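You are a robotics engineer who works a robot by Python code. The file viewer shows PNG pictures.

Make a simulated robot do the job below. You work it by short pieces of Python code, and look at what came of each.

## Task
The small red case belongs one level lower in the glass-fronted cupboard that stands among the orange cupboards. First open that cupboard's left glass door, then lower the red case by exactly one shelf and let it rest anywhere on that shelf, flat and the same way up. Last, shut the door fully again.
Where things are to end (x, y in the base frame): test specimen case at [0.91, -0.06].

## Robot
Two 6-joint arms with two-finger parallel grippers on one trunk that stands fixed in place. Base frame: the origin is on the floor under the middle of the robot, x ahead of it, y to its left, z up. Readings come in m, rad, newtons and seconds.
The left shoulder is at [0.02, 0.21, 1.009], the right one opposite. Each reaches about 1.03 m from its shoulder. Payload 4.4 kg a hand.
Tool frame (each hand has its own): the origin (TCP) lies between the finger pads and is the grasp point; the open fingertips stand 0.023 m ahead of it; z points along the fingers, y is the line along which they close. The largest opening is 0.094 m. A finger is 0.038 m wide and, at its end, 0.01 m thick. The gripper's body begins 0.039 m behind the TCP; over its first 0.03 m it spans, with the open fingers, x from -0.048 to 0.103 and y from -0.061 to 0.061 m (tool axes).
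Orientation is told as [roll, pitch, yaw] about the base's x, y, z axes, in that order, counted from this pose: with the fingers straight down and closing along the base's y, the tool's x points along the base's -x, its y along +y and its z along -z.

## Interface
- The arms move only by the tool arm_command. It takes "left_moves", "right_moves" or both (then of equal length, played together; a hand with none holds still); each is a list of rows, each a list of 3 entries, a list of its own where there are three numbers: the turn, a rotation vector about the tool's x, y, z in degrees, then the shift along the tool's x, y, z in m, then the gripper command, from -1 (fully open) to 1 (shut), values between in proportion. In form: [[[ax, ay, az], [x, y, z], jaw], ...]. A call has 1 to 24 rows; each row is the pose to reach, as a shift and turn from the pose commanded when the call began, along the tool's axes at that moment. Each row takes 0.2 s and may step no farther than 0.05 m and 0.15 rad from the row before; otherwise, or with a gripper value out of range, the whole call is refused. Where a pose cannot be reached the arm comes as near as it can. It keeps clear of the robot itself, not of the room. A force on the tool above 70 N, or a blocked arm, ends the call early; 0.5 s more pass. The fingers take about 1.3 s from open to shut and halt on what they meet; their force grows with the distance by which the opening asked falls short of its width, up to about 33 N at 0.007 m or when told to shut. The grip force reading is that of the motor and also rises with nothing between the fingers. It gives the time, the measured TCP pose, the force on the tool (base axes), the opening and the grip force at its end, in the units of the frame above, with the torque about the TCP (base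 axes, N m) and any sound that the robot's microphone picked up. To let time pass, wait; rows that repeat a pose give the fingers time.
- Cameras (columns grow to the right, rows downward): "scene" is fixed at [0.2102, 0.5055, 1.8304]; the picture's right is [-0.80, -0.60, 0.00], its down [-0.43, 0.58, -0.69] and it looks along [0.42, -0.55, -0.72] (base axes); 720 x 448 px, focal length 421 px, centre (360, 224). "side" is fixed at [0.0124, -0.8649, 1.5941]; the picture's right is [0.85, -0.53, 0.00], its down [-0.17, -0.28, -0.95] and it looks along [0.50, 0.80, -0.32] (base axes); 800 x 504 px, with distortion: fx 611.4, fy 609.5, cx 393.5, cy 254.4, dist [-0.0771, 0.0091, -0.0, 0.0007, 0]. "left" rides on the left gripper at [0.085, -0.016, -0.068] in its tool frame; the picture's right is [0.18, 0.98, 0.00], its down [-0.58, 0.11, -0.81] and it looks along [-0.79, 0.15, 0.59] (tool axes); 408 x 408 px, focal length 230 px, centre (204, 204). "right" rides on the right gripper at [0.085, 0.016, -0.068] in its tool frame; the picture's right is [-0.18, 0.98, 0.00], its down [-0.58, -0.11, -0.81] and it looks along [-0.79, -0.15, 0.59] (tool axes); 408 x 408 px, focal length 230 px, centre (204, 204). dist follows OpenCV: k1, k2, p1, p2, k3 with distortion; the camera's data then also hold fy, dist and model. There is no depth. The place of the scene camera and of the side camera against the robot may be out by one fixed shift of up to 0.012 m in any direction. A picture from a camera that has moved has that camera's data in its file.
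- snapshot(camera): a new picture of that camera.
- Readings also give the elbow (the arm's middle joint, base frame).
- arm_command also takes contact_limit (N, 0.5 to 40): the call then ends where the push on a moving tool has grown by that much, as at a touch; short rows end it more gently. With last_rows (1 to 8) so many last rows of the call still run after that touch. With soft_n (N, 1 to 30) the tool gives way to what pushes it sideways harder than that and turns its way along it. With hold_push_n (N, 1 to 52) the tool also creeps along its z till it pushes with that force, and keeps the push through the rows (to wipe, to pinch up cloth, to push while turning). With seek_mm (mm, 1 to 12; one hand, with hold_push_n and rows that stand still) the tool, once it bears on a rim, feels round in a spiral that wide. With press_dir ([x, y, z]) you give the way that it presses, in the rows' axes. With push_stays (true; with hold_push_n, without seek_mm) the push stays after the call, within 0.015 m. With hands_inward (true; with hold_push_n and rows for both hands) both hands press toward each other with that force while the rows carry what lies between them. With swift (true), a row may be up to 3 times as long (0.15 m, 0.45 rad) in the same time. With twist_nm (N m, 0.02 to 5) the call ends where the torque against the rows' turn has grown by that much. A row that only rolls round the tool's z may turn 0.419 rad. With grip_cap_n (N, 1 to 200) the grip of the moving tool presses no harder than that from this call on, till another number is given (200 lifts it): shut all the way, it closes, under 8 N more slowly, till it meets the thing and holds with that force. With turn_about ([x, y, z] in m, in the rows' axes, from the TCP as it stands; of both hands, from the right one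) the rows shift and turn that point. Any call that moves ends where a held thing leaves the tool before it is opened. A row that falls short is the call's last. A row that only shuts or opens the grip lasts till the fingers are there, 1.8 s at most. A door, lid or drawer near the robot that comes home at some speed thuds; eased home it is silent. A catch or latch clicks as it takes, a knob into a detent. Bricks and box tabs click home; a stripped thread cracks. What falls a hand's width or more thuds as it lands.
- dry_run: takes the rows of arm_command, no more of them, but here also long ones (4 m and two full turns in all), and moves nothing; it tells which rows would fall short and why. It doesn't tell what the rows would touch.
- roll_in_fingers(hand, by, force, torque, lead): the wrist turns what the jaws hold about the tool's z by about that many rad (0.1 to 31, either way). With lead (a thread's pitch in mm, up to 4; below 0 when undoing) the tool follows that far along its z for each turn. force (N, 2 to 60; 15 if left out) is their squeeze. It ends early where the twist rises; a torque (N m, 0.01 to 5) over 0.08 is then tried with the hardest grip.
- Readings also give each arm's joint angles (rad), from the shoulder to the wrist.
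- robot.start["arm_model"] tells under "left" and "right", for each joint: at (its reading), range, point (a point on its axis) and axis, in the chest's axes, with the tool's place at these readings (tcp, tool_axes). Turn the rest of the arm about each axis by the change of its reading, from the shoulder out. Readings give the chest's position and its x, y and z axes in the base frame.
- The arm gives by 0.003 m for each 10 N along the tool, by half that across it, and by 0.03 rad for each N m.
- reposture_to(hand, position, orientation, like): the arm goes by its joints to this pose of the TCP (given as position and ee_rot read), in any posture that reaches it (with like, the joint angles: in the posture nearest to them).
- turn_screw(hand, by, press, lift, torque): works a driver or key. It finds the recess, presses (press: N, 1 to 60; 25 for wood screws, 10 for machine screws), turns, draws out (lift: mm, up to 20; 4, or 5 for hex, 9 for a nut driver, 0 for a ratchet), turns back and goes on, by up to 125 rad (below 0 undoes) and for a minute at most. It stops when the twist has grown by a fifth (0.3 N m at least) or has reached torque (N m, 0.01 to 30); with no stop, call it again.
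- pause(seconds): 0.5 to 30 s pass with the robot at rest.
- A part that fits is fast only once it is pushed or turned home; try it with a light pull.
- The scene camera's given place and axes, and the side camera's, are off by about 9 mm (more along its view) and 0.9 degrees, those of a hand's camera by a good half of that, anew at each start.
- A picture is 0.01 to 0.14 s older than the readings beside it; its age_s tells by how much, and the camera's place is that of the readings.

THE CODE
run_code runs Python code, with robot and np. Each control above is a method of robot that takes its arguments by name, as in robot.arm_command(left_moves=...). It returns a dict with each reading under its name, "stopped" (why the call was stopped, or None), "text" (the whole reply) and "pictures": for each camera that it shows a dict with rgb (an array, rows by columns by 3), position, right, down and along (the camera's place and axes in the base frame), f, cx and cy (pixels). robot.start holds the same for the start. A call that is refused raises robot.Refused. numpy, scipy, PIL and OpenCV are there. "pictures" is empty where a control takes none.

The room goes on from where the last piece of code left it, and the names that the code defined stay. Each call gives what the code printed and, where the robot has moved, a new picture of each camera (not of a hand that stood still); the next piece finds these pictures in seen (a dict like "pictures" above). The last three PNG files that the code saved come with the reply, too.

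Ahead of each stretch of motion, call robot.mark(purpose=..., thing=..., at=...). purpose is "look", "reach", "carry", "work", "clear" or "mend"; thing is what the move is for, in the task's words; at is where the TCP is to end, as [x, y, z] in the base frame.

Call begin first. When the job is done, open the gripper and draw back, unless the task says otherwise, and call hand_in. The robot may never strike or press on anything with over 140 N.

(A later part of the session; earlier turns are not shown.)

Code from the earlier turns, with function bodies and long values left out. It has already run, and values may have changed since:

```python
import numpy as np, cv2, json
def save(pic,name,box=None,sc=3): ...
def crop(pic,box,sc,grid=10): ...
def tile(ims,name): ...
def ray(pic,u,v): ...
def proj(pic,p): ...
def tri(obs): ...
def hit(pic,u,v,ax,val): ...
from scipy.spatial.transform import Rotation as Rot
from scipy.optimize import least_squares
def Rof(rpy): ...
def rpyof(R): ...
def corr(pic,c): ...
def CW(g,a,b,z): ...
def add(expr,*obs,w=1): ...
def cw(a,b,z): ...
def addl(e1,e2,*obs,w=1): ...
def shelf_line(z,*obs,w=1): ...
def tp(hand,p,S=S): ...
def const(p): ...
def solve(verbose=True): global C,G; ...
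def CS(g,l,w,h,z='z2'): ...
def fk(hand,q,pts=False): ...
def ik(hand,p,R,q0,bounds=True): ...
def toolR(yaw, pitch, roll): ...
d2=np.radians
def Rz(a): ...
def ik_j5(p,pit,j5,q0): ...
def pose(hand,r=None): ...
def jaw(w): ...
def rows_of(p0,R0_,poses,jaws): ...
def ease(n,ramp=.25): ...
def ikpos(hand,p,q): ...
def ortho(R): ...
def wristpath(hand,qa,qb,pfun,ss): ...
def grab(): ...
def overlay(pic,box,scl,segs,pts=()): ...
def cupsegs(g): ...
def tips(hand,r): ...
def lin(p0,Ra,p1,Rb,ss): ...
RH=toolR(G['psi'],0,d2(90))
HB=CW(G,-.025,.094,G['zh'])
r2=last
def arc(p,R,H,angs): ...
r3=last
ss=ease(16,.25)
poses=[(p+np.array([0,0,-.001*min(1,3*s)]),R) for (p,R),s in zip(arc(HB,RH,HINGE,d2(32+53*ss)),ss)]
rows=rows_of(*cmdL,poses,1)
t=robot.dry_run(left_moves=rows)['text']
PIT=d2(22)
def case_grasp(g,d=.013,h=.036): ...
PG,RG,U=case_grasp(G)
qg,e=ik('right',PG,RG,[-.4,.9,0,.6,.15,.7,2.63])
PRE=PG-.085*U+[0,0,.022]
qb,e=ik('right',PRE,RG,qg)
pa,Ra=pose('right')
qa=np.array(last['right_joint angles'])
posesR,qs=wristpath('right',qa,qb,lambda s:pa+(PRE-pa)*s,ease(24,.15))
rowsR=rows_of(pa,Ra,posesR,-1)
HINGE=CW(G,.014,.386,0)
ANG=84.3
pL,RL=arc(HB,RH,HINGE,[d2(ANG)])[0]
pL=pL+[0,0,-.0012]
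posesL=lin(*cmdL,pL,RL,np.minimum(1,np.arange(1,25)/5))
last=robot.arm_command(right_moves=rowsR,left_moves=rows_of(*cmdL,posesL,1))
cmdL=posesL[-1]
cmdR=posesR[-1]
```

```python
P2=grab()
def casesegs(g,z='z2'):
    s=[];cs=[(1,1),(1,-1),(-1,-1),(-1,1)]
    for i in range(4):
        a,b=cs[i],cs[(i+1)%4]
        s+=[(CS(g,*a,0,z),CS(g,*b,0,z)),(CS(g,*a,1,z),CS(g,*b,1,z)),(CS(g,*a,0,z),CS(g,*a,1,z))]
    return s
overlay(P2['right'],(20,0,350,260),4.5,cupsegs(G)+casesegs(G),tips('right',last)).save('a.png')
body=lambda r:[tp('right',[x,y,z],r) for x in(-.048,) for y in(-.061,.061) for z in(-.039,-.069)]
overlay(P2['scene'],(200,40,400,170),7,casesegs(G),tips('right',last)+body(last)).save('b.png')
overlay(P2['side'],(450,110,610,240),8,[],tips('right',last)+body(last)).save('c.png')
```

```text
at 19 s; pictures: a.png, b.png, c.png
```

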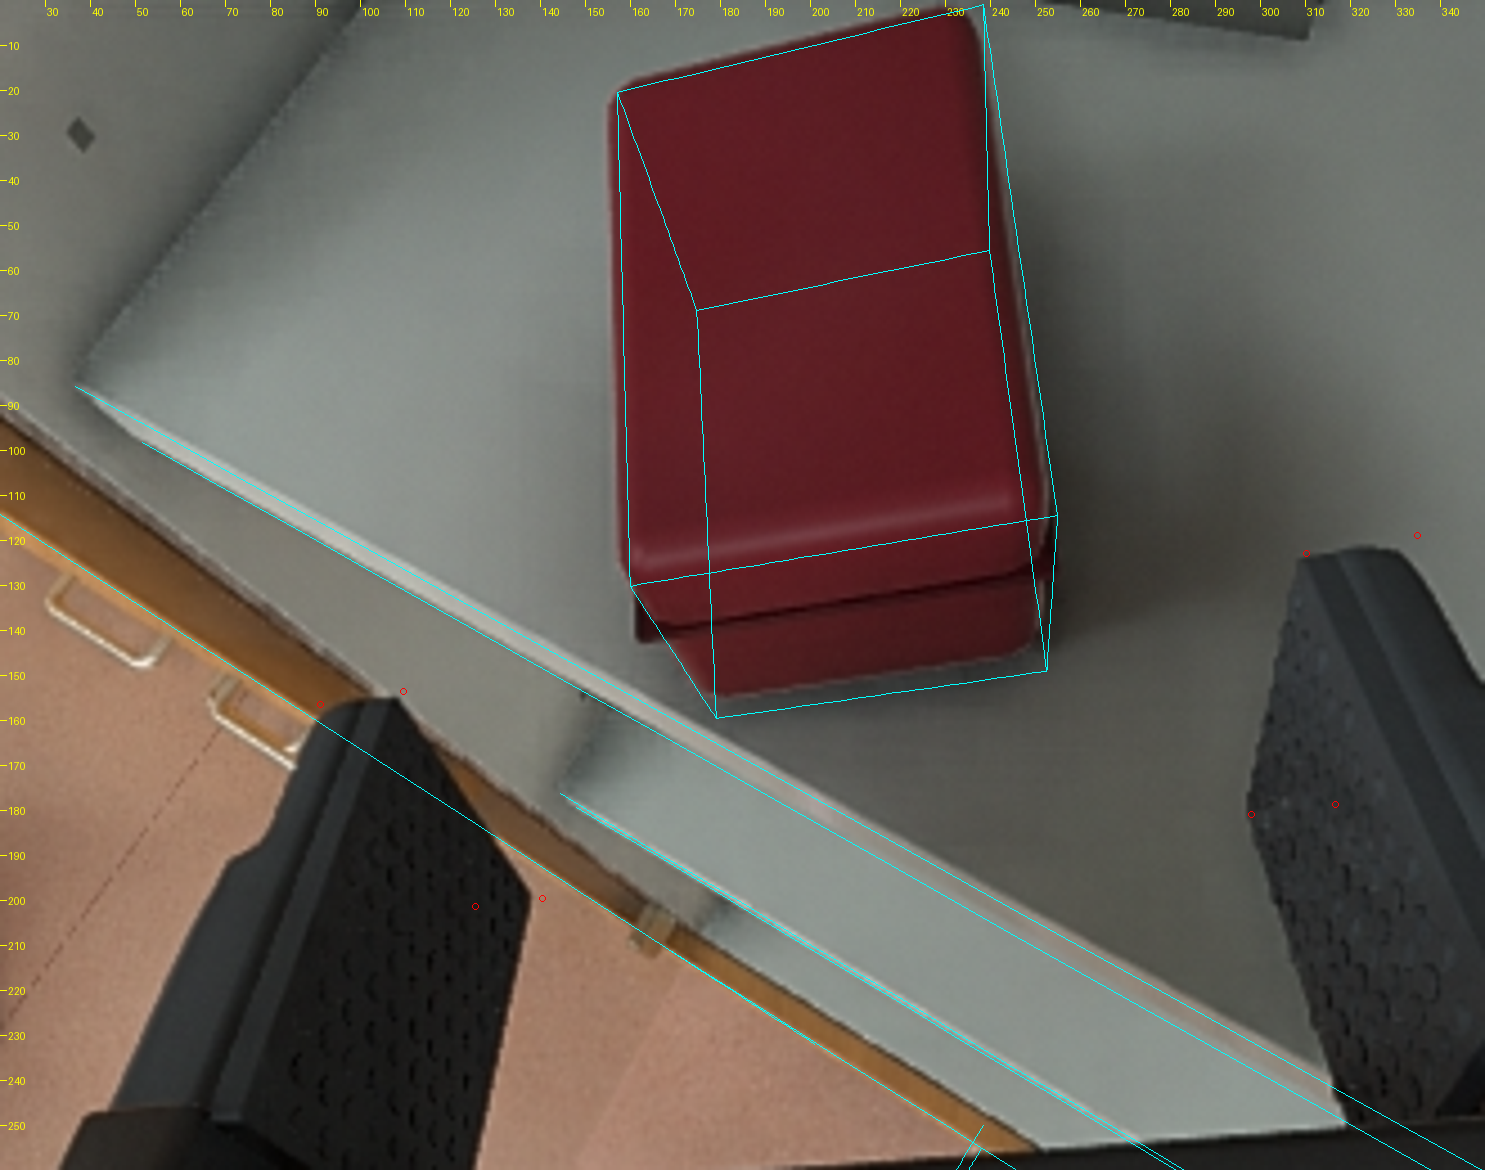

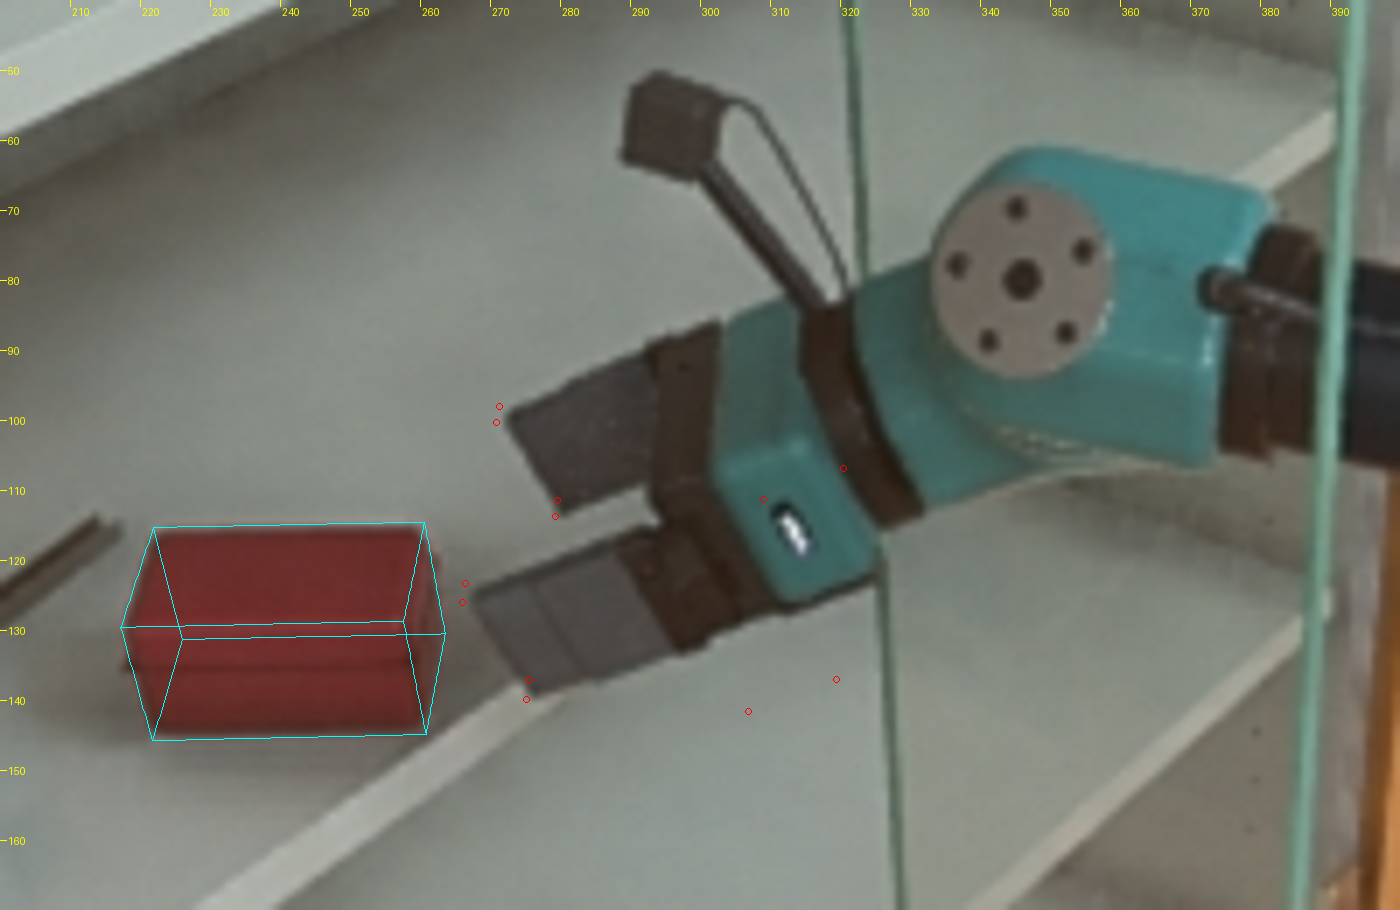

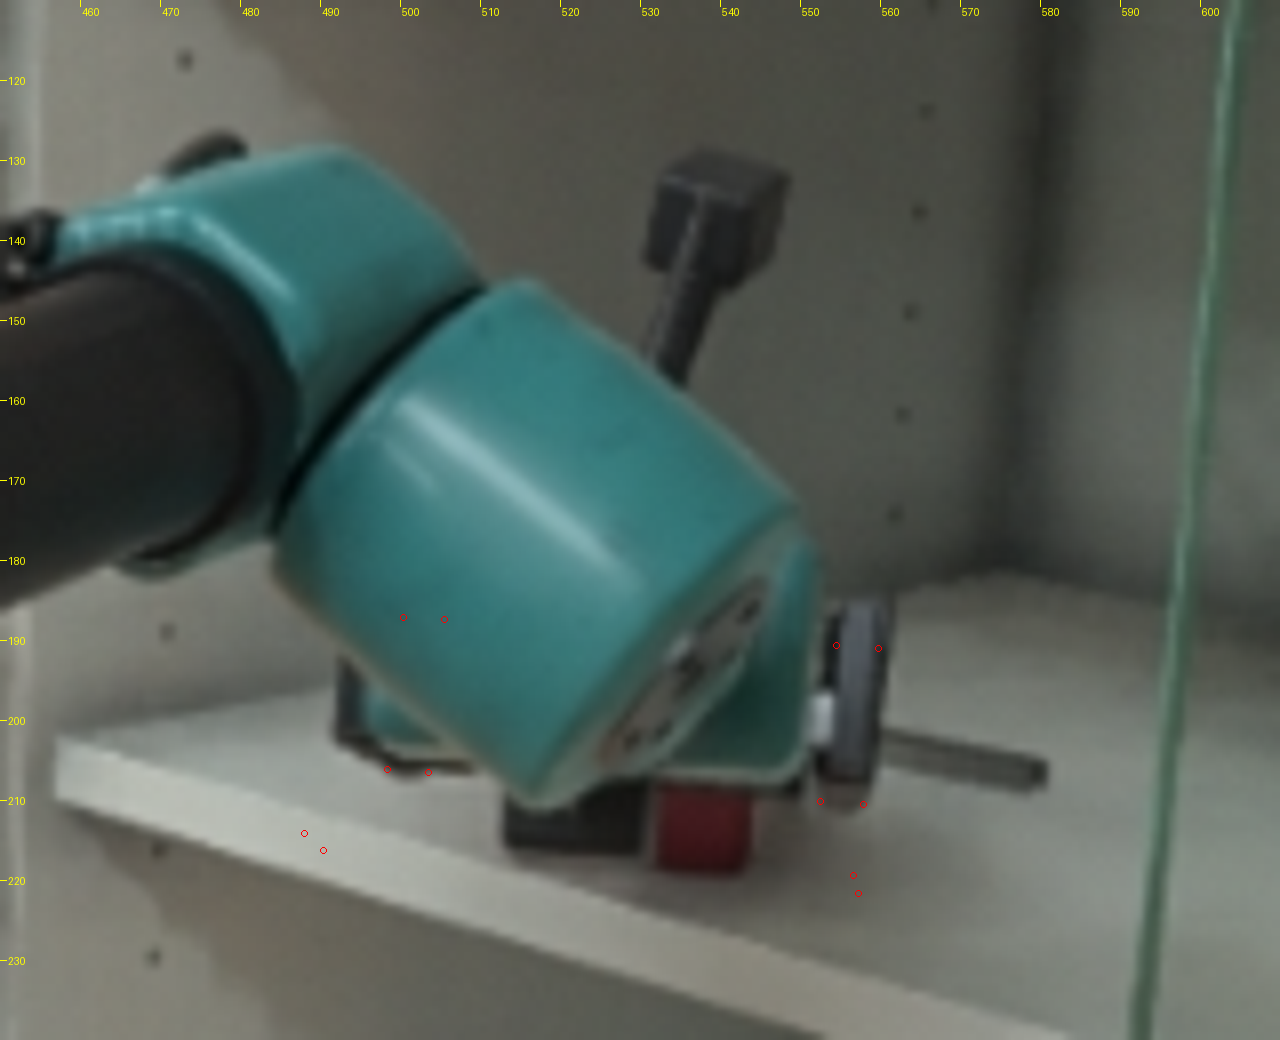

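```python
V=np.array([-U[1],U[0],0])
CC=np.array([G['cx'],G['cy'],G['z2']])+.002*U+.001*V
PG=CC+[0,0,.0358]-.013*U+[-.001,0,0]
poses=lin(*cmdR,PG,RG,ease(8,.4))+[(PG,RG)]
robot.mark(purpose='reach',thing='small red case',at=PG.tolist())
last=robot.arm_command(right_moves=rows_of(*cmdR,poses,[-1]*8+[1]));print(last['text']);r6=last
cmdR=poses[-1];print(cmdR[0],rpyof(cmdR[1]))
```

```text
rows 9 max step 0.0156 0.0
time: 22.3
left_position: [0.5119, 0.1838, 0.8314]
left_ee_rot: [-1.565, 0.0, 0.135]
left_ft_force: [7.8, -1.8, -4.7]
left_wrist_torque: [0.04, -0.06, -0.4]
left_opening: 0.0108
left_grip_force: 33.0
left_joint angles: [0.447, 0.909, 0.0, 2.217, -1.88, -1.222, 1.539]
left_elbow: [0.3715, 0.4547, 1.1917]
right_position: [0.8794, 0.0092, 1.3103]
right_ee_rot: [0.006, 1.183, -2.447]
right_ft_force: [-0.3, 0.1, -0.6]
right_wrist_torque: [0.0, 0.02, -0.01]
right_opening: 0.0597
right_grip_force: 33.0
right_joint angles: [-0.4, 0.932, 0.0, 0.552, 0.18, 0.691, 2.601]
right_elbow: [0.3892, -0.147, 1.2937]
right joints allow a turn about the tool's z of: [0.349, -5.585]
chest position: [0.0008, -0.0006, 1.0087]
chest axes: [[1.0, 0.0, -0.0001], [0.0, 1.0, 0.0], [0.0001, 0.0, 1.0]]
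[0.878 0.01  1.31 ] [ 0.     1.187 -2.45 ]
at 22 s; pictures: scene, right, side
```

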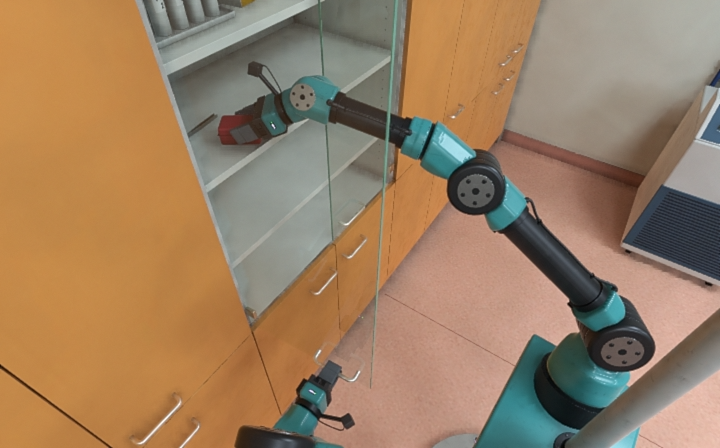

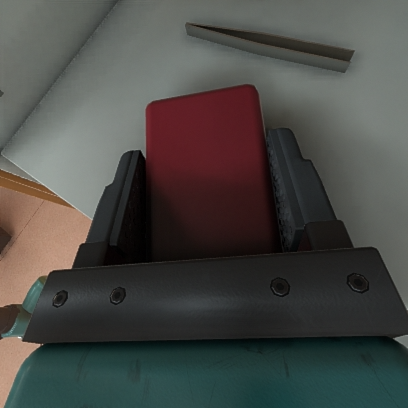

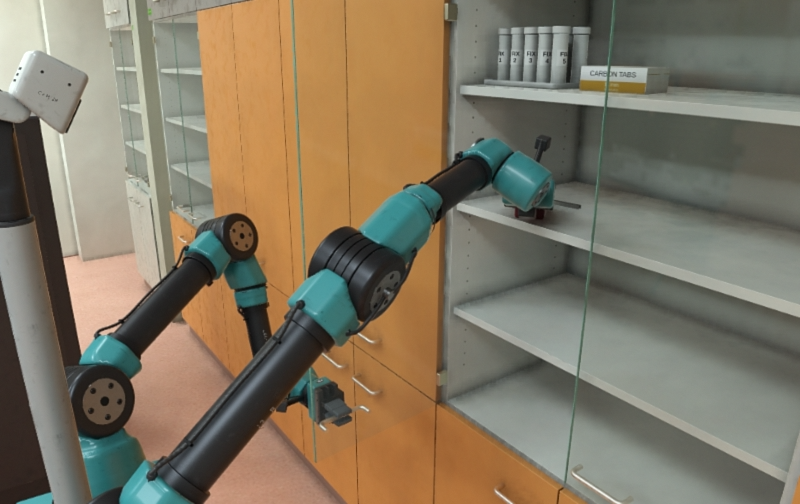

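```python
from scipy.interpolate import BSpline
def bspline(pts,k=3):
    pts=np.array(pts,float);n=len(pts);k=min(k,n-1)
    t=np.r_[[0]*k,np.linspace(0,1,n-k+1),[1]*k];B=BSpline(t,pts,k)
    u=np.linspace(0,1,2000);X=B(u);L=np.r_[0,np.cumsum(np.linalg.norm(np.diff(X,axis=0),axis=1))]
    print('length',round(L[-1],3));return lambda s:B(np.interp(s*L[-1],L,u))
ZP=PG[2]-(G['z2']-G['z1'])
PP=np.array([.897,-.065,ZP+.007])
f=bspline([PG,PG+[0,0,.025],[.82,-.025,1.338],[.735,-.06,1.338],[.735,-.068,1.26],[.738,-.075,1.16],[.76,-.078,1.085],[.84,-.07,1.082],PP+[0,0,.018],PP])
q=np.array(last['right_joint angles']);posesC=[]
def toC(p):
    d=Rz(-G['psi'])@(p-[G['x0'],G['y0'],0]);return d
def boxdist(p,lo,hi): return np.linalg.norm(np.maximum(0,np.maximum(np.array(lo)-p,p-np.array(hi))))
OBST={'s1':([.032,-.38,G['z1']-.018],[.44,.38,G['z1']]),'s2':([.032,-.38,G['z2']-.018],[.44,.38,G['z2']]),'s3':([.032,-.38,G['z3']-.018],[.44,.38,G['z3']]),'rd':([.0107,-.39,.76],[.017,0,1.8])}
casept=[RG.T@(CC+l*.045*U+w*.03*V+[0,0,h]-PG) for l in(-1,1) for w in(-1,1) for h in(0,.015,.03,.044)]
handpt=[np.array([x,y,z]) for x in(-.048,0,.05,.103) for y in(-.061,.061) for z in(-.039,-.085)]
def clear(p,R,q,case=True):
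    out={}
    P=fk('right',q,1)[2]
    for k,(lo,hi) in OBST.items():
        d=[min(boxdist(toC(p+R@c),lo,hi) for c in casept) if case else 1,min(boxdist(toC(p+R@c),lo,hi) for c in handpt),boxdist(toC(P[5]),lo,hi)-.06]
        out[k]=[int(1000*x) for x in d]
    return out
for s in ease(24,.25):
    p=f(s);q,y,e=ik_j5(p,PIT,.18+.07*s,q);R=toolR(d2(y),PIT,0);posesC.append((p,R));print(p,round(y,1),q,clear(p,R,q))
rowsC=rows_of(*cmdR,posesC,1)
print(robot.dry_run(right_moves=rowsC)['text'])
```

```text
length 0.54
[0.878 0.01  1.314] 39.7 [-0.401  0.93   0.     0.546  0.18   0.695  2.602] {'s1': [258, 264, 310], 's2': [3, 9, 76], 's3': [188, 69, 96], 'rd': [169, 99, 63]}
[0.875 0.008 1.323] 40.1 [-0.403  0.926  0.     0.527  0.182  0.72   2.603] {'s1': [268, 274, 320], 's2': [13, 19, 85], 's3': [179, 60, 90], 'rd': [166, 96, 62]}
[0.863 0.001 1.332] 40.0 [-0.406  0.869  0.     0.617  0.184  0.687  2.599] {'s1': [276, 282, 332], 's2': [21, 27, 99], 's3': [170, 51, 91], 'rd': [157, 88, 65]}
[ 0.844 -0.01   1.336] 39.5 [-0.407  0.785  0.     0.767  0.187  0.619  2.593] {'s1': [280, 286, 341], 's2': [25, 31, 116], 's3': [166, 47, 102], 'rd': [144, 80, 73]}
[ 0.822 -0.022  1.337] 38.9 [-0.407  0.7    0.     0.917  0.19   0.549  2.588] {'s1': [282, 288, 350], 's2': [27, 38, 134], 's3': [165, 47, 120], 'rd': [132, 76, 86]}
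[ 0.797 -0.033  1.337] 38.4 [-0.409  0.621  0.     1.054  0.194  0.489  2.583] {'s1': [282, 291, 360], 's2': [27, 56, 154], 's3': [165, 57, 141], 'rd': [124, 82, 105]}
[ 0.772 -0.045  1.335] 37.9 [-0.41   0.548  0.     1.18   0.197  0.432  2.579] {'s1': [280, 294, 370], 's2': [24, 78, 174], 's3': [167, 70, 165], 'rd': [122, 89, 126]}
[ 0.749 -0.055  1.325] 37.1 [-0.408  0.485  0.     1.304  0.201  0.364  2.576] {'s1': [270, 292, 373], 's2': [25, 98, 190], 's3': [178, 90, 192], 'rd': [126, 95, 147]}
[ 0.738 -0.063  1.302] 35.6 [-0.399  0.456  0.     1.409  0.204  0.279  2.573] {'s1': [248, 275, 361], 's2': [32, 104, 194], 's3': [203, 117, 216], 'rd': [129, 97, 160]}
[ 0.735 -0.066  1.275] 34.0 [-0.389  0.455  0.     1.482  0.208  0.197  2.571] {'s1': [222, 253, 342], 's2': [34, 101, 190], 's3': [230, 142, 235], 'rd': [129, 95, 165]}
[ 0.736 -0.069  1.247] 32.3 [-0.378  0.464  0.     1.54   0.211  0.119  2.57 ] {'s1': [195, 230, 321], 's2': [34, 92, 186], 's3': [257, 168, 253], 'rd': [128, 93, 168]}
[ 0.736 -0.071  1.22 ] 30.7 [-0.367  0.479  0.     1.59   0.215  0.042  2.571] {'s1': [168, 208, 302], 's2': [44, 87, 185], 's3': [284, 193, 272], 'rd': [127, 91, 170]}
[ 0.738 -0.073  1.193] 29.0 [-0.356  0.5    0.     1.633  0.219 -0.032  2.572] {'s1': [141, 186, 283], 's2': [64, 74, 185], 's3': [311, 219, 292], 'rd': [126, 88, 171]}
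[ 0.741 -0.074  1.165] 27.3 [-0.344  0.526  0.     1.666  0.222 -0.103  2.575] {'s1': [114, 166, 264], 's2': [88, 68, 186], 's3': [338, 243, 311], 'rd': [123, 86, 171]}
[ 0.746 -0.076  1.138] 25.6 [-0.332  0.56   0.     1.687  0.226 -0.169  2.578] {'s1': [86, 146, 244], 's2': [112, 65, 187], 's3': [365, 266, 330], 'rd': [119, 82, 168]}
[ 0.756 -0.076  1.113] 24.1 [-0.318  0.603  0.     1.685  0.229 -0.22   2.58 ] {'s1': [59, 126, 222], 's2': [136, 65, 186], 's3': [390, 287, 345], 'rd': [114, 76, 161]}
[ 0.775 -0.076  1.093] 22.9 [-0.304  0.657  0.     1.64   0.233 -0.236  2.577] {'s1': [38, 101, 197], 's2': [154, 65, 176], 's3': [409, 300, 352], 'rd': [102, 69, 145]}
[ 0.801 -0.074  1.085] 22.6 [-0.292  0.712  0.     1.554  0.236 -0.206  2.568] {'s1': [29, 74, 171], 's2': [163, 62, 157], 's3': [417, 303, 346], 'rd': [91, 61, 122]}
[ 0.828 -0.071  1.083] 22.8 [-0.281  0.764  0.     1.452  0.24  -0.154  2.557] {'s1': [27, 50, 147], 's2': [165, 53, 135], 's3': [420, 302, 337], 'rd': [86, 52, 97]}
[ 0.853 -0.069  1.082] 23.1 [-0.272  0.815  0.     1.347  0.243 -0.097  2.545] {'s1': [26, 34, 127], 's2': [166, 47, 114], 's3': [421, 302, 328], 'rd': [88, 44, 75]}
[ 0.875 -0.067  1.079] 23.5 [-0.264  0.862  0.     1.252  0.246 -0.046  2.536] {'s1': [24, 30, 110], 's2': [168, 49, 99], 's3': [423, 304, 323], 'rd': [94, 37, 56]}
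[ 0.89  -0.066  1.074] 23.6 [-0.257  0.902  0.     1.182  0.248 -0.014  2.529] {'s1': [18, 24, 96], 's2': [174, 55, 92], 's3': [428, 309, 323], 'rd': [102, 36, 44]}
[ 0.897 -0.065  1.066] 23.3 [-0.253  0.923  0.     1.16   0.25  -0.015  2.528] {'s1': [10, 16, 86], 's2': [182, 63, 95], 's3': [437, 317, 330], 'rd': [105, 37, 41]}
[ 0.897 -0.065  1.062] 23.1 [-0.252  0.927  0.     1.162  0.25  -0.022  2.528] {'s1': [7, 12, 83], 's2': [186, 67, 98], 's3': [440, 321, 333], 'rd': [105, 38, 41]}
rows 24 max step 0.0275 0.0295
every row is in reach
at 22 s; pictures: scene, side
```

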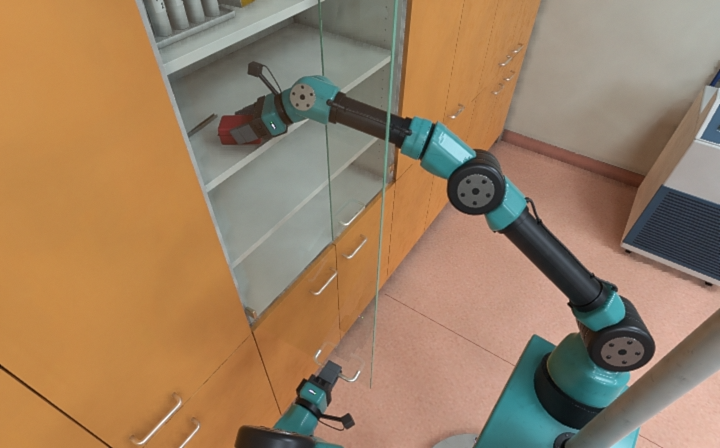

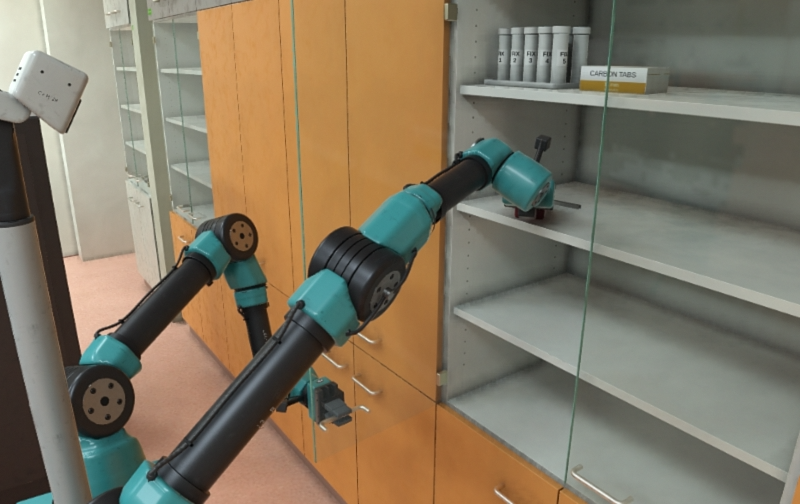

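```python
J=np.arange(-.2,2.01,.2);print(J)
for i in (6,9,11,12,13,14,15,16,17,18,19,20,21,23):
    p=posesC[i][0];q=np.array([-.3,.7,0,1.4,0,0,2.9]);ys=[]
    for j5 in J:
        q,y,e=ik_j5(p,PIT,j5,q);ys.append(y if e<1e-3 else np.nan)
    print(i,p,np.round(ys,1))
```

```text
[-0.2  0.   0.2  0.4  0.6  0.8  1.   1.2  1.4  1.6  1.8  2. ]
6 [ 0.772 -0.045  1.335] [ 30.6  33.6  38.   45.   59.   87.3   nan   nan   nan   nan   nan 355.8]
9 [ 0.735 -0.066  1.275] [ 30.9  32.   33.9  37.3  44.5  77.1 109.3   nan   nan   nan 314.2 -35. ]
11 [ 0.736 -0.071  1.22 ] [30.6 30.3 30.6 31.8 34.8 44.7  nan  nan  nan  2.5 12.5 16. ]
12 [ 0.738 -0.073  1.193] [30.4 29.5 29.  29.1 30.3 34.3  nan  nan  nan 13.8 17.5 19.2]
13 [ 0.741 -0.074  1.165] [30.1 28.6 27.4 26.6 26.1 26.4 29.9  nan 19.2 21.1 21.7 22. ]
14 [ 0.746 -0.076  1.138] [ 29.8  27.7  25.8  24.1  22.4  20.2  16.    4.3 -18.9 -52.    nan   nan]
15 [ 0.756 -0.076  1.113] [ 29.3  26.8  24.4  22.   19.4  15.7   9.3  -3.3 -24.  -54.5   nan   nan]
16 [ 0.775 -0.076  1.093] [ 28.6  25.9  23.4  20.8  17.8  13.8   7.   -5.7 -25.7 -55.8   nan   nan]
17 [ 0.801 -0.074  1.085] [ 27.8  25.3  23.   20.8  18.4  15.1   9.3  -3.  -23.6 -55.3   nan   nan]
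18 [ 0.828 -0.071  1.083] [ 26.9  24.9  23.1  21.6  20.1  18.5  15.4   4.6 -18.5 -52.8   nan  21.2]
19 [ 0.853 -0.069  1.082] [26.1 24.5 23.3 22.6 22.3 23.1 31.6  nan 13.5 16.6 17.6 18.1]
20 [ 0.875 -0.067  1.079] [25.4 24.2 23.5 23.5 24.5 28.5  nan  nan  nan 10.5 13.7 15.3]
21 [ 0.89  -0.066  1.074] [24.8 23.9 23.6 24.  25.8 32.9  nan  nan  nan  5.8 11.1 13.4]
23 [ 0.897 -0.065  1.062] [24.6 23.6 23.1 23.5 25.1 31.5  nan  nan  nan  6.6 11.3 13.5]
at 22 s; pictures: none, as the robot has not moved
```

```python
robot.mark(purpose='carry',thing='small red case',at=[PP[0],PP[1],float(ZP)])
last=robot.arm_command(right_moves=rowsC);print(last['text']);r7=last
cmdR=posesC[-1];print(cmdR[0],rpyof(cmdR[1]))
```

```text
time: 27.6
left_position: [0.5119, 0.1839, 0.8314]
left_ee_rot: [-1.565, 0.0, 0.136]
left_ft_force: [6.8, -2.0, -3.7]
left_wrist_torque: [0.04, -0.01, -0.4]
left_opening: 0.0108
left_grip_force: 33.4
left_joint angles: [0.447, 0.909, 0.0, 2.217, -1.878, -1.222, 1.538]
left_elbow: [0.3715, 0.4547, 1.1917]
right_position: [0.8979, -0.0658, 1.0621]
right_ee_rot: [0.008, 1.19, -2.732]
right_ft_force: [0.8, 0.7, -2.4]
right_wrist_torque: [0.01, 0.03, -0.01]
right_opening: 0.0597
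right_grip_force: 32.6
right_joint angles: [-0.251, 0.929, 0.0, 1.176, 0.155, -0.038, 2.62]
right_elbow: [0.4049, -0.2013, 1.2734]
right joints allow a turn about the tool's z of: [0.698, -5.76]
chest position: [0.0009, -0.0006, 1.0087]
chest axes: [[1.0, 0.0, -0.0002], [0.0, 1.0, 0.0], [0.0002, 0.0, 1.0]]
[ 0.897 -0.065  1.062] [ 0.     1.187 -2.738]
at 28 s; pictures: scene, right, side
```

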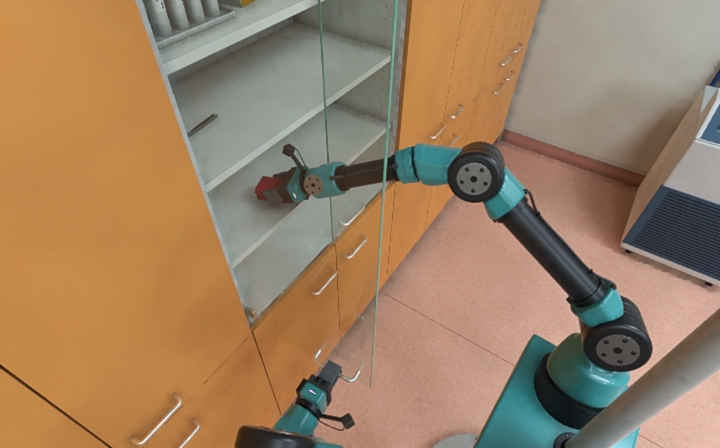

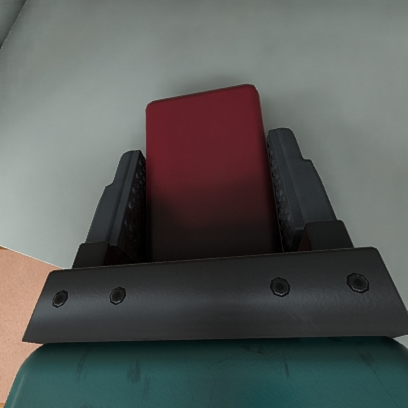

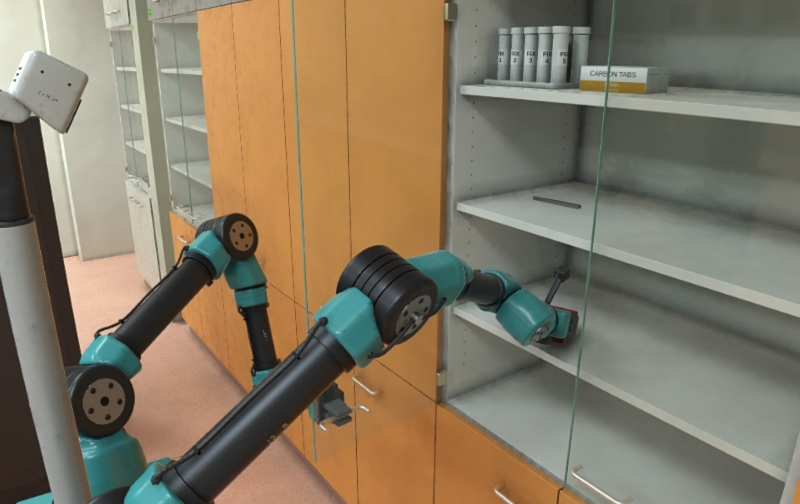

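```python
poses=[(cmdR[0]-[0,0,d],cmdR[1]) for d in(.0025,.0045,.006,.007,.008,.009,.010)]
last=robot.arm_command(right_moves=rows_of(*cmdR,poses,1),contact_limit=3.5);print(last['text']);r8=last
```

```text
rows 7 max step 0.0025 0
time: 29.3
left_position: [0.5119, 0.1839, 0.8314]
left_ee_rot: [-1.565, 0.0, 0.136]
left_ft_force: [2.3, -0.1, -0.3]
left_wrist_torque: [-0.01, -0.03, 0.04]
left_opening: 0.0108
left_grip_force: 33.1
left_joint angles: [0.447, 0.909, 0.0, 2.217, -1.878, -1.222, 1.538]
left_elbow: [0.3715, 0.4547, 1.1917]
right_position: [0.8985, -0.069, 1.0552]
right_ee_rot: [0.007, 1.186, -2.733]
right_ft_force: [0.3, 0.0, 1.3]
right_wrist_torque: [0.0, 0.07, -0.02]
right_opening: 0.0597
right_grip_force: 32.8
right_joint angles: [-0.25, 0.932, 0.0, 1.199, 0.082, -0.063, 2.693]
right_elbow: [0.4052, -0.2025, 1.2731]
right joints allow a turn about the tool's z of: [0.873, -5.76]
chest position: [0.0007, -0.0006, 1.0087]
chest axes: [[1.0, 0.0002, 0.0], [-0.0002, 1.0, 0.0], [0.0, 0.0, 1.0]]
stopped in row 6 (right hand): the force on the tool changed by as much as was asked; the commanded pose now lies on the row's line, as far along as the tool got
at 29 s; pictures: scene, right, side
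```

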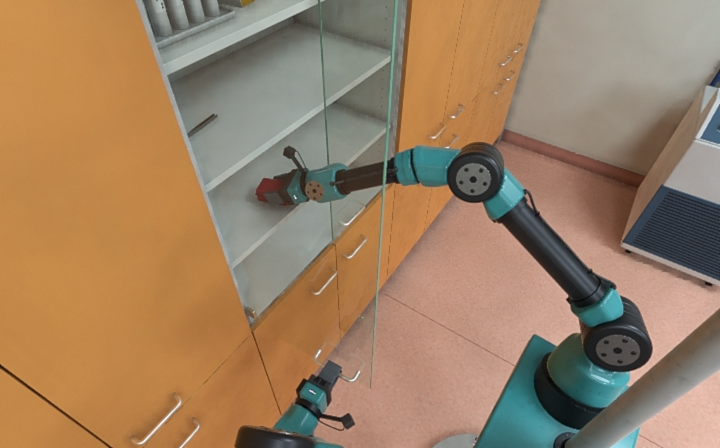

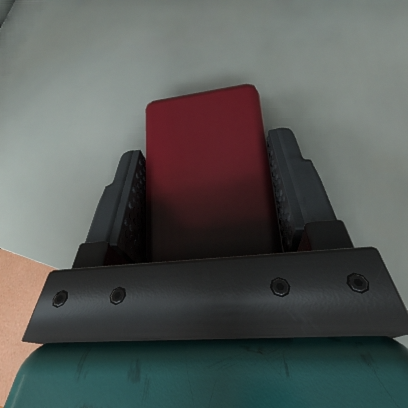

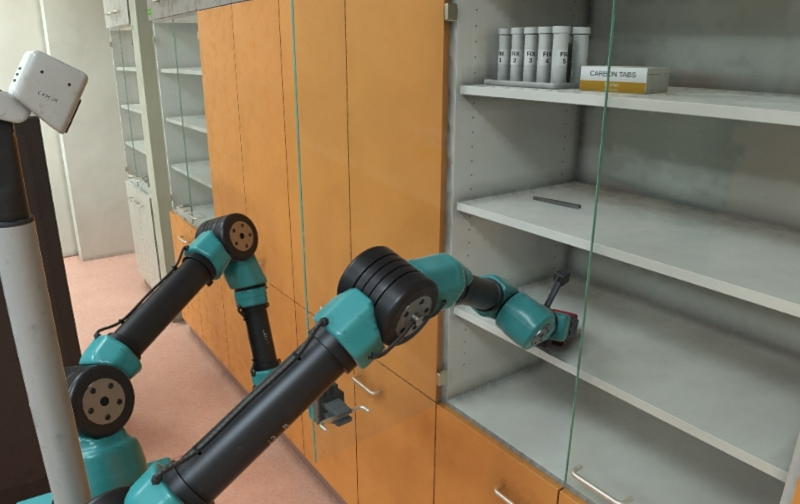

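```python
pa,Ra=pose('right');qa=np.array(last['right_joint angles'])
PARK=np.array([.61,-.30,1.12])
f=bspline([pa,pa+[-.05,-.016,.015],pa+[-.12,-.038,.03],[.69,-.14,1.10],PARK])
q=qa.copy();posesB=[];y0=np.degrees(np.arctan2(Ra[1,2],Ra[0,2]))
u=np.array([np.cos(d2(y0)),np.sin(d2(y0)),0]);v=np.array([-u[1],u[0],0]);cc=pa+.013*u
for s in ease(13,.3):
    p=f(s);q,y,e=ik_j5(p,PIT,qa[4]+.2*min(1,3*s),q);R=toolR(d2(y),PIT,0);posesB.append((p,R))
    tipr=p+R@[.019,.047,.023]-cc
    sw=min(np.linalg.norm((p+R@c-HINGE)[:2]) for c in handpt+[np.array([0,-.06,.023])])
    print(p,round(y,1),q,clear(p,R,q,False),'tip',round(tipr@u,3),round(tipr@v,3),'sweep',round(sw,3))
rowsB=rows_of(pa,Ra,[(pa,Ra)]+posesB,-1)
print(robot.dry_run(right_moves=rowsB)['text'])
```

```text
length 0.395
[ 0.891 -0.071  1.057] 22.8 [-0.248  0.912  0.     1.231  0.094 -0.078  2.685] {'s1': [1000, 8, 84], 's2': [1000, 71, 106], 's3': [1000, 326, 339], 'rd': [1000, 32, 42]} tip 0.008 -0.046 sweep 0.212
[ 0.871 -0.078  1.063] 22.4 [-0.25   0.86   0.     1.316  0.127 -0.113  2.655] {'s1': [1000, 13, 103], 's2': [1000, 66, 115], 's3': [1000, 320, 340], 'rd': [1000, 30, 56]} tip -0.014 -0.045 sweep 0.212
[ 0.841 -0.087  1.071] 21.7 [-0.254  0.788  0.     1.433  0.177 -0.163  2.613] {'s1': [1000, 35, 132], 's2': [1000, 59, 132], 's3': [1000, 312, 343], 'rd': [1000, 33, 81]} tip -0.046 -0.042 sweep 0.215
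[ 0.805 -0.099  1.079] 20.6 [-0.259  0.708  0.     1.559  0.235 -0.219  2.568] {'s1': [1000, 71, 166], 's2': [1000, 68, 159], 's3': [1000, 309, 351], 'rd': [1000, 36, 114]} tip -0.084 -0.039 sweep 0.224
[ 0.769 -0.111  1.086] 19.3 [-0.264  0.631  0.     1.678  0.282 -0.273  2.536] {'s1': [1000, 110, 202], 's2': [1000, 78, 189], 's3': [1000, 310, 364], 'rd': [1000, 41, 149]} tip -0.123 -0.037 sweep 0.239
[ 0.735 -0.127  1.092] 18.4 [-0.263  0.557  0.     1.793  0.282 -0.319  2.544] {'s1': [1000, 146, 237], 's2': [1000, 101, 220], 's3': [1000, 317, 379], 'rd': [1000, 66, 183]} tip -0.162 -0.039 sweep 0.262
[ 0.705 -0.152  1.098] 16.9 [-0.247  0.486  0.     1.887  0.282 -0.353  2.549] {'s1': [1000, 179, 268], 's2': [1000, 127, 248], 's3': [1000, 324, 394], 'rd': [1000, 96, 213]} tip -0.2 -0.051 sweep 0.293
[ 0.68  -0.181  1.103] 14.9 [-0.22   0.421  0.     1.962  0.282 -0.375  2.551] {'s1': [1000, 208, 295], 's2': [1000, 152, 273], 's3': [1000, 331, 409], 'rd': [1000, 124, 240]} tip -0.236 -0.069 sweep 0.329
[ 0.659 -0.213  1.108] 12.6 [-0.185  0.361  0.     2.021  0.282 -0.388  2.551] {'s1': [1000, 233, 319], 's2': [1000, 175, 295], 's3': [1000, 339, 422], 'rd': [1000, 150, 264]} tip -0.27 -0.09 sweep 0.366
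[ 0.639 -0.245  1.113] 10.1 [-0.144  0.305  0.     2.068  0.282 -0.394  2.55 ] {'s1': [1000, 257, 341], 's2': [1000, 198, 316], 's3': [1000, 347, 435], 'rd': [1000, 174, 287]} tip -0.303 -0.113 sweep 0.402
[ 0.624 -0.274  1.117] 7.8 [-0.106  0.261  0.     2.1    0.282 -0.395  2.548] {'s1': [1000, 276, 359], 's2': [1000, 216, 333], 's3': [1000, 356, 446], 'rd': [1000, 193, 304]} tip -0.331 -0.134 sweep 0.434
[ 0.613 -0.293  1.119] 6.2 [-0.078  0.232  0.     2.117  0.282 -0.394  2.547] {'s1': [1000, 289, 370], 's2': [1000, 229, 343], 's3': [1000, 362, 453], 'rd': [1000, 206, 316]} tip -0.349 -0.148 sweep 0.456
[ 0.61 -0.3   1.12] 5.6 [-0.068  0.223  0.     2.123  0.282 -0.394  2.546] {'s1': [1000, 294, 374], 's2': [1000, 233, 347], 's3': [1000, 364, 456], 'rd': [1000, 210, 320]} tip -0.356 -0.153 sweep 0.463
rows 14 max step 0.0387 0.0437
every row is in reach
at 29 s; pictures: scene, side
```

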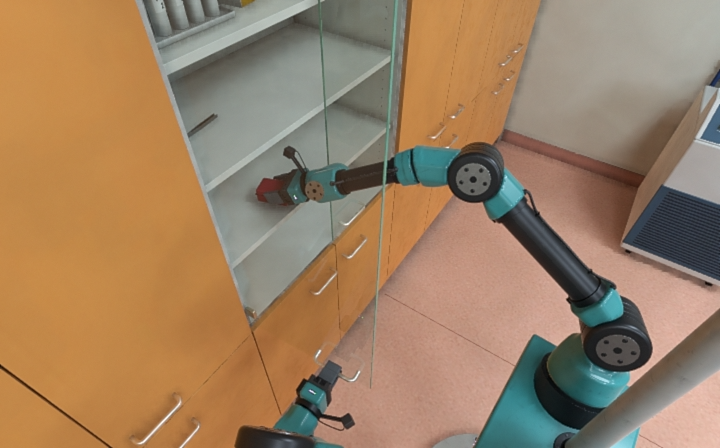

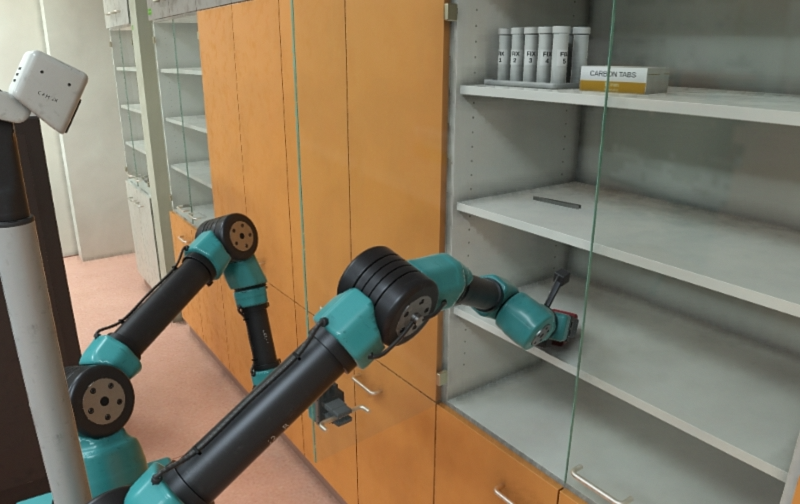

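```python
c0=(np.array([cmdR[0][0],cmdR[0][1]-.001,pa[2]]),cmdR[1])
rowsB=rows_of(*c0,[c0]+posesB,-1)
robot.mark(purpose='clear',thing='small red case',at=PARK.tolist())
last=robot.arm_command(right_moves=rowsB);print(last['text']);r9=last
```

```text
rows 14 max step 0.0387 0.0437
time: 33.0
left_position: [0.5119, 0.184, 0.8314]
left_ee_rot: [-1.565, 0.0, 0.136]
left_ft_force: [-0.2, 0.6, 0.0]
left_wrist_torque: [-0.02, -0.01, -0.01]
left_opening: 0.0108
left_grip_force: 32.9
left_joint angles: [0.447, 0.909, 0.0, 2.217, -1.88, -1.223, 1.538]
left_elbow: [0.3715, 0.4547, 1.1917]
right_position: [0.6111, -0.2989, 1.1211]
right_ee_rot: [-0.001, 1.192, -3.047]
right_ft_force: [-0.2, -0.8, -0.4]
right_wrist_torque: [0.0, 0.02, -0.04]
right_opening: 0.0935
right_grip_force: 0.0
right_joint angles: [-0.07, 0.223, 0.0, 2.122, 0.279, -0.398, 2.55]
right_elbow: [0.1643, -0.3512, 1.4299]
right joints allow a turn about the tool's z of: [0.349, -5.585]
chest position: [0.0007, -0.0006, 1.0087]
chest axes: [[1.0, 0.0001, 0.0], [-0.0001, 1.0, 0.0], [0.0, 0.0, 1.0]]
at 33 s; pictures: scene, right, side
```

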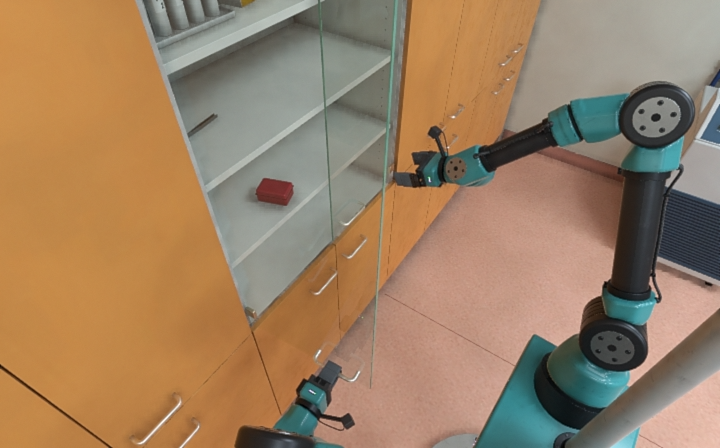

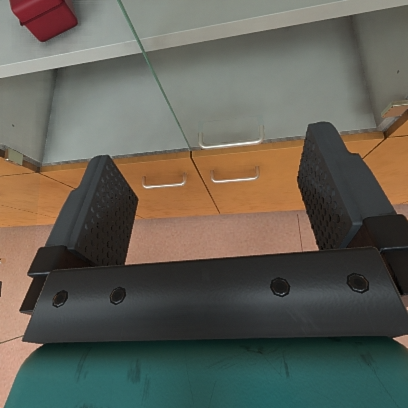

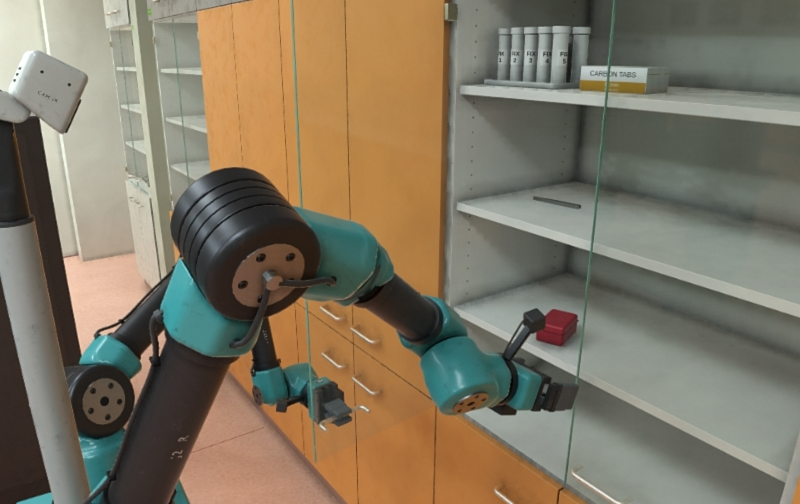

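```python
P3=grab();g2=dict(G,cx=.91,cy=-.06,cyaw=d2(23))
tile([overlay(P3['scene'],(240,160,320,230),8,casesegs(g2,'z1')+cupsegs(G)),overlay(P3['side'],(515,290,595,360),8,casesegs(g2,'z1')+cupsegs(G)),overlay(P3['right'],(0,0,110,100),5.6,casesegs(g2,'z1')+cupsegs(G))],'a.png')
pts=np.array([r['left_position'] for r in(r2,r3,last)])
o=least_squares(lambda x:np.linalg.norm(pts[:,:2]-x[:2],axis=1)-x[2],[.8,.19,.3]);print(o.x,HINGE)
H2=np.array([*o.x[:2],0]);H2=(H2+HINGE)/2
pa,Ra=pose('left');pc,Rc=pose('left',r2)
def polar(p): d=p-H2;return np.hypot(d[0],d[1]),np.arctan2(-d[0],-d[1])
(ra,ta),(rc,tc)=polar(pa),polar(pc);print(ra,rc,np.degrees(ta-tc),np.degrees(Rot.from_matrix(Ra.T@Rc).magnitude()))
def doorpose(s):
    r=ra+(rc-ra)*s;t=ta+(tc-ta)*s
    return np.array([H2[0]-r*np.sin(t),H2[1]-r*np.cos(t),pa[2]+(pc[2]-pa[2])*s]),lin(pa,Ra,pc,Rc,[s])[0][1]
s1=1-.010/rc/(ta-tc)
posesD=[doorpose(s*s1) for s in ease(20,.3)]
rowsD=rows_of(pa,Ra,posesD,1);print(posesD[-1][0]);print(robot.dry_run(left_moves=rowsD)['text'])
```

```text
[0.807 0.19  0.295] [0.806 0.188 0.   ]
0.29454698659080875 0.2944133185284938 84.20080783949707 85.42824834832142
rows 20 max step 0.027 0.093
[ 0.772 -0.103  0.831]
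every row is in reach
at 33 s; pictures: scene, side, a.png
```

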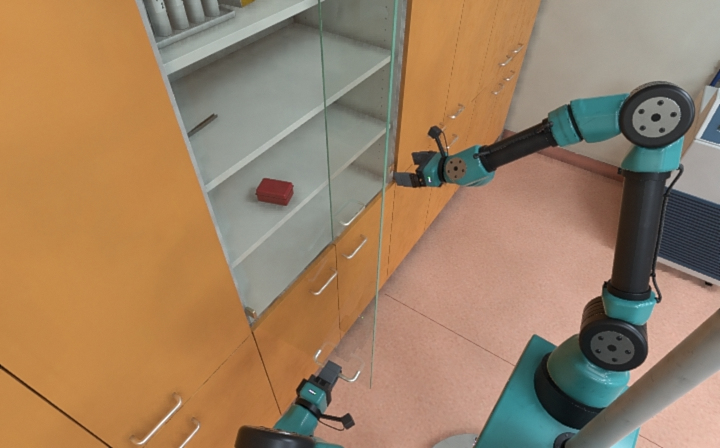

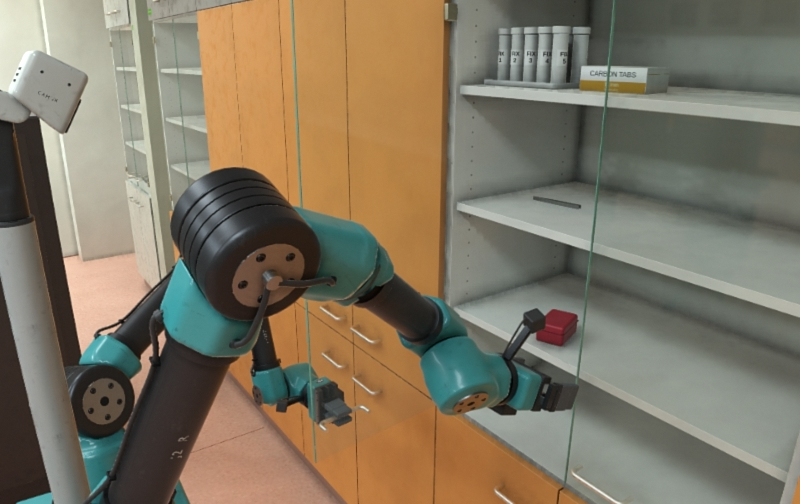

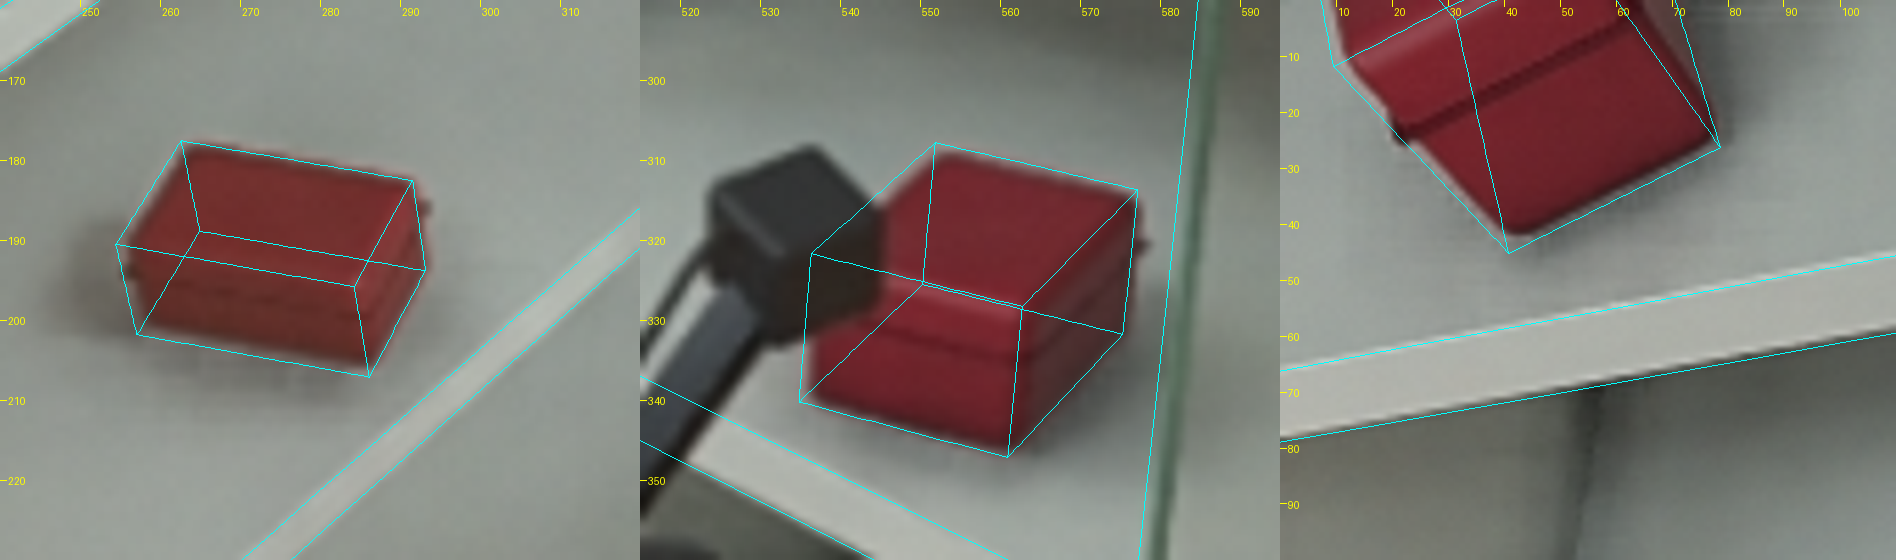

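```python
robot.mark(purpose='work',thing='left glass door',at=pc.tolist())
last=robot.arm_command(left_moves=rowsD);print(last['text']);r10=last
cmdL=posesD[-1]
if last['stopped'] is None and np.linalg.norm(last['left_ft_force'])<25:
    poses=[doorpose(1+d/rc/(ta-tc)) for d in(-.0065,-.0035,-.001,.001,.0025,.004)]
    last=robot.arm_command(left_moves=rows_of(*cmdL,poses,1),contact_limit=9);print(last['text']);r11=last
print(pc)
```

```text
time: 37.4
left_position: [0.7707, -0.1054, 0.8322]
left_ee_rot: [-1.566, -0.001, 1.612]
left_ft_force: [0.1, -3.3, -0.3]
left_wrist_torque: [0.09, 0.06, 0.48]
left_opening: 0.0108
left_grip_force: 32.8
left_joint angles: [-0.494, 1.353, 0.0, 1.365, 0.574, -1.216, 0.995]
left_elbow: [0.4305, 0.0227, 1.14]
right_position: [0.6112, -0.2989, 1.1211]
right_ee_rot: [-0.001, 1.192, -3.047]
right_ft_force: [-0.1, -0.4, 0.0]
right_wrist_torque: [0.02, 0.0, -0.01]
right_opening: 0.0935
right_grip_force: 0.1
right_joint angles: [-0.07, 0.223, 0.0, 2.121, 0.283, -0.398, 2.546]
right_elbow: [0.1643, -0.3512, 1.4299]
left joints allow a turn about the tool's z of: [4.014, -1.92]
chest position: [0.0007, -0.0007, 1.0087]
chest axes: [[1.0, 0.0001, 0.0], [-0.0001, 1.0, 0.0001], [0.0, -0.0001, 1.0]]
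rows 6 max step 0.0035 0.0121
time: 39.1
left_position: [0.779, -0.106, 0.832]
left_ee_rot: [-1.562, 0.0, 1.64]
left_ft_force: [-1.6, -1.3, 0.0]
left_wrist_torque: [0.14, -0.07, 0.4]
left_opening: 0.0108
left_grip_force: 32.9
left_joint angles: [-0.492, 1.367, 0.0, 1.316, 0.606, -1.204, 0.967]
left_elbow: [0.4327, 0.0228, 1.1351]
right_position: [0.611, -0.299, 1.1212]
right_ee_rot: [-0.001, 1.192, -3.047]
right_ft_force: [0.0, -0.3, 0.6]
right_wrist_torque: [0.0, 0.03, -0.03]
right_opening: 0.0935
right_grip_force: 0.0
right_joint angles: [-0.07, 0.223, 0.0, 2.121, 0.283, -0.398, 2.546]
right_elbow: [0.1643, -0.3512, 1.4299]
left joints allow a turn about the tool's z of: [3.84, -1.92]
chest position: [0.0007, -0.0006, 1.0087]
chest axes: [[1.0, -0.0001, 0.0], [0.0001, 1.0, 0.0], [0.0, 0.0, 1.0]]
heard: click
stopped in row 6 (left hand): the force on the tool changed by as much as was asked; the commanded pose now lies on the row's line, as far along as the tool got
[ 0.782 -0.104  0.831]
at 39 s; pictures: scene, left, side
```

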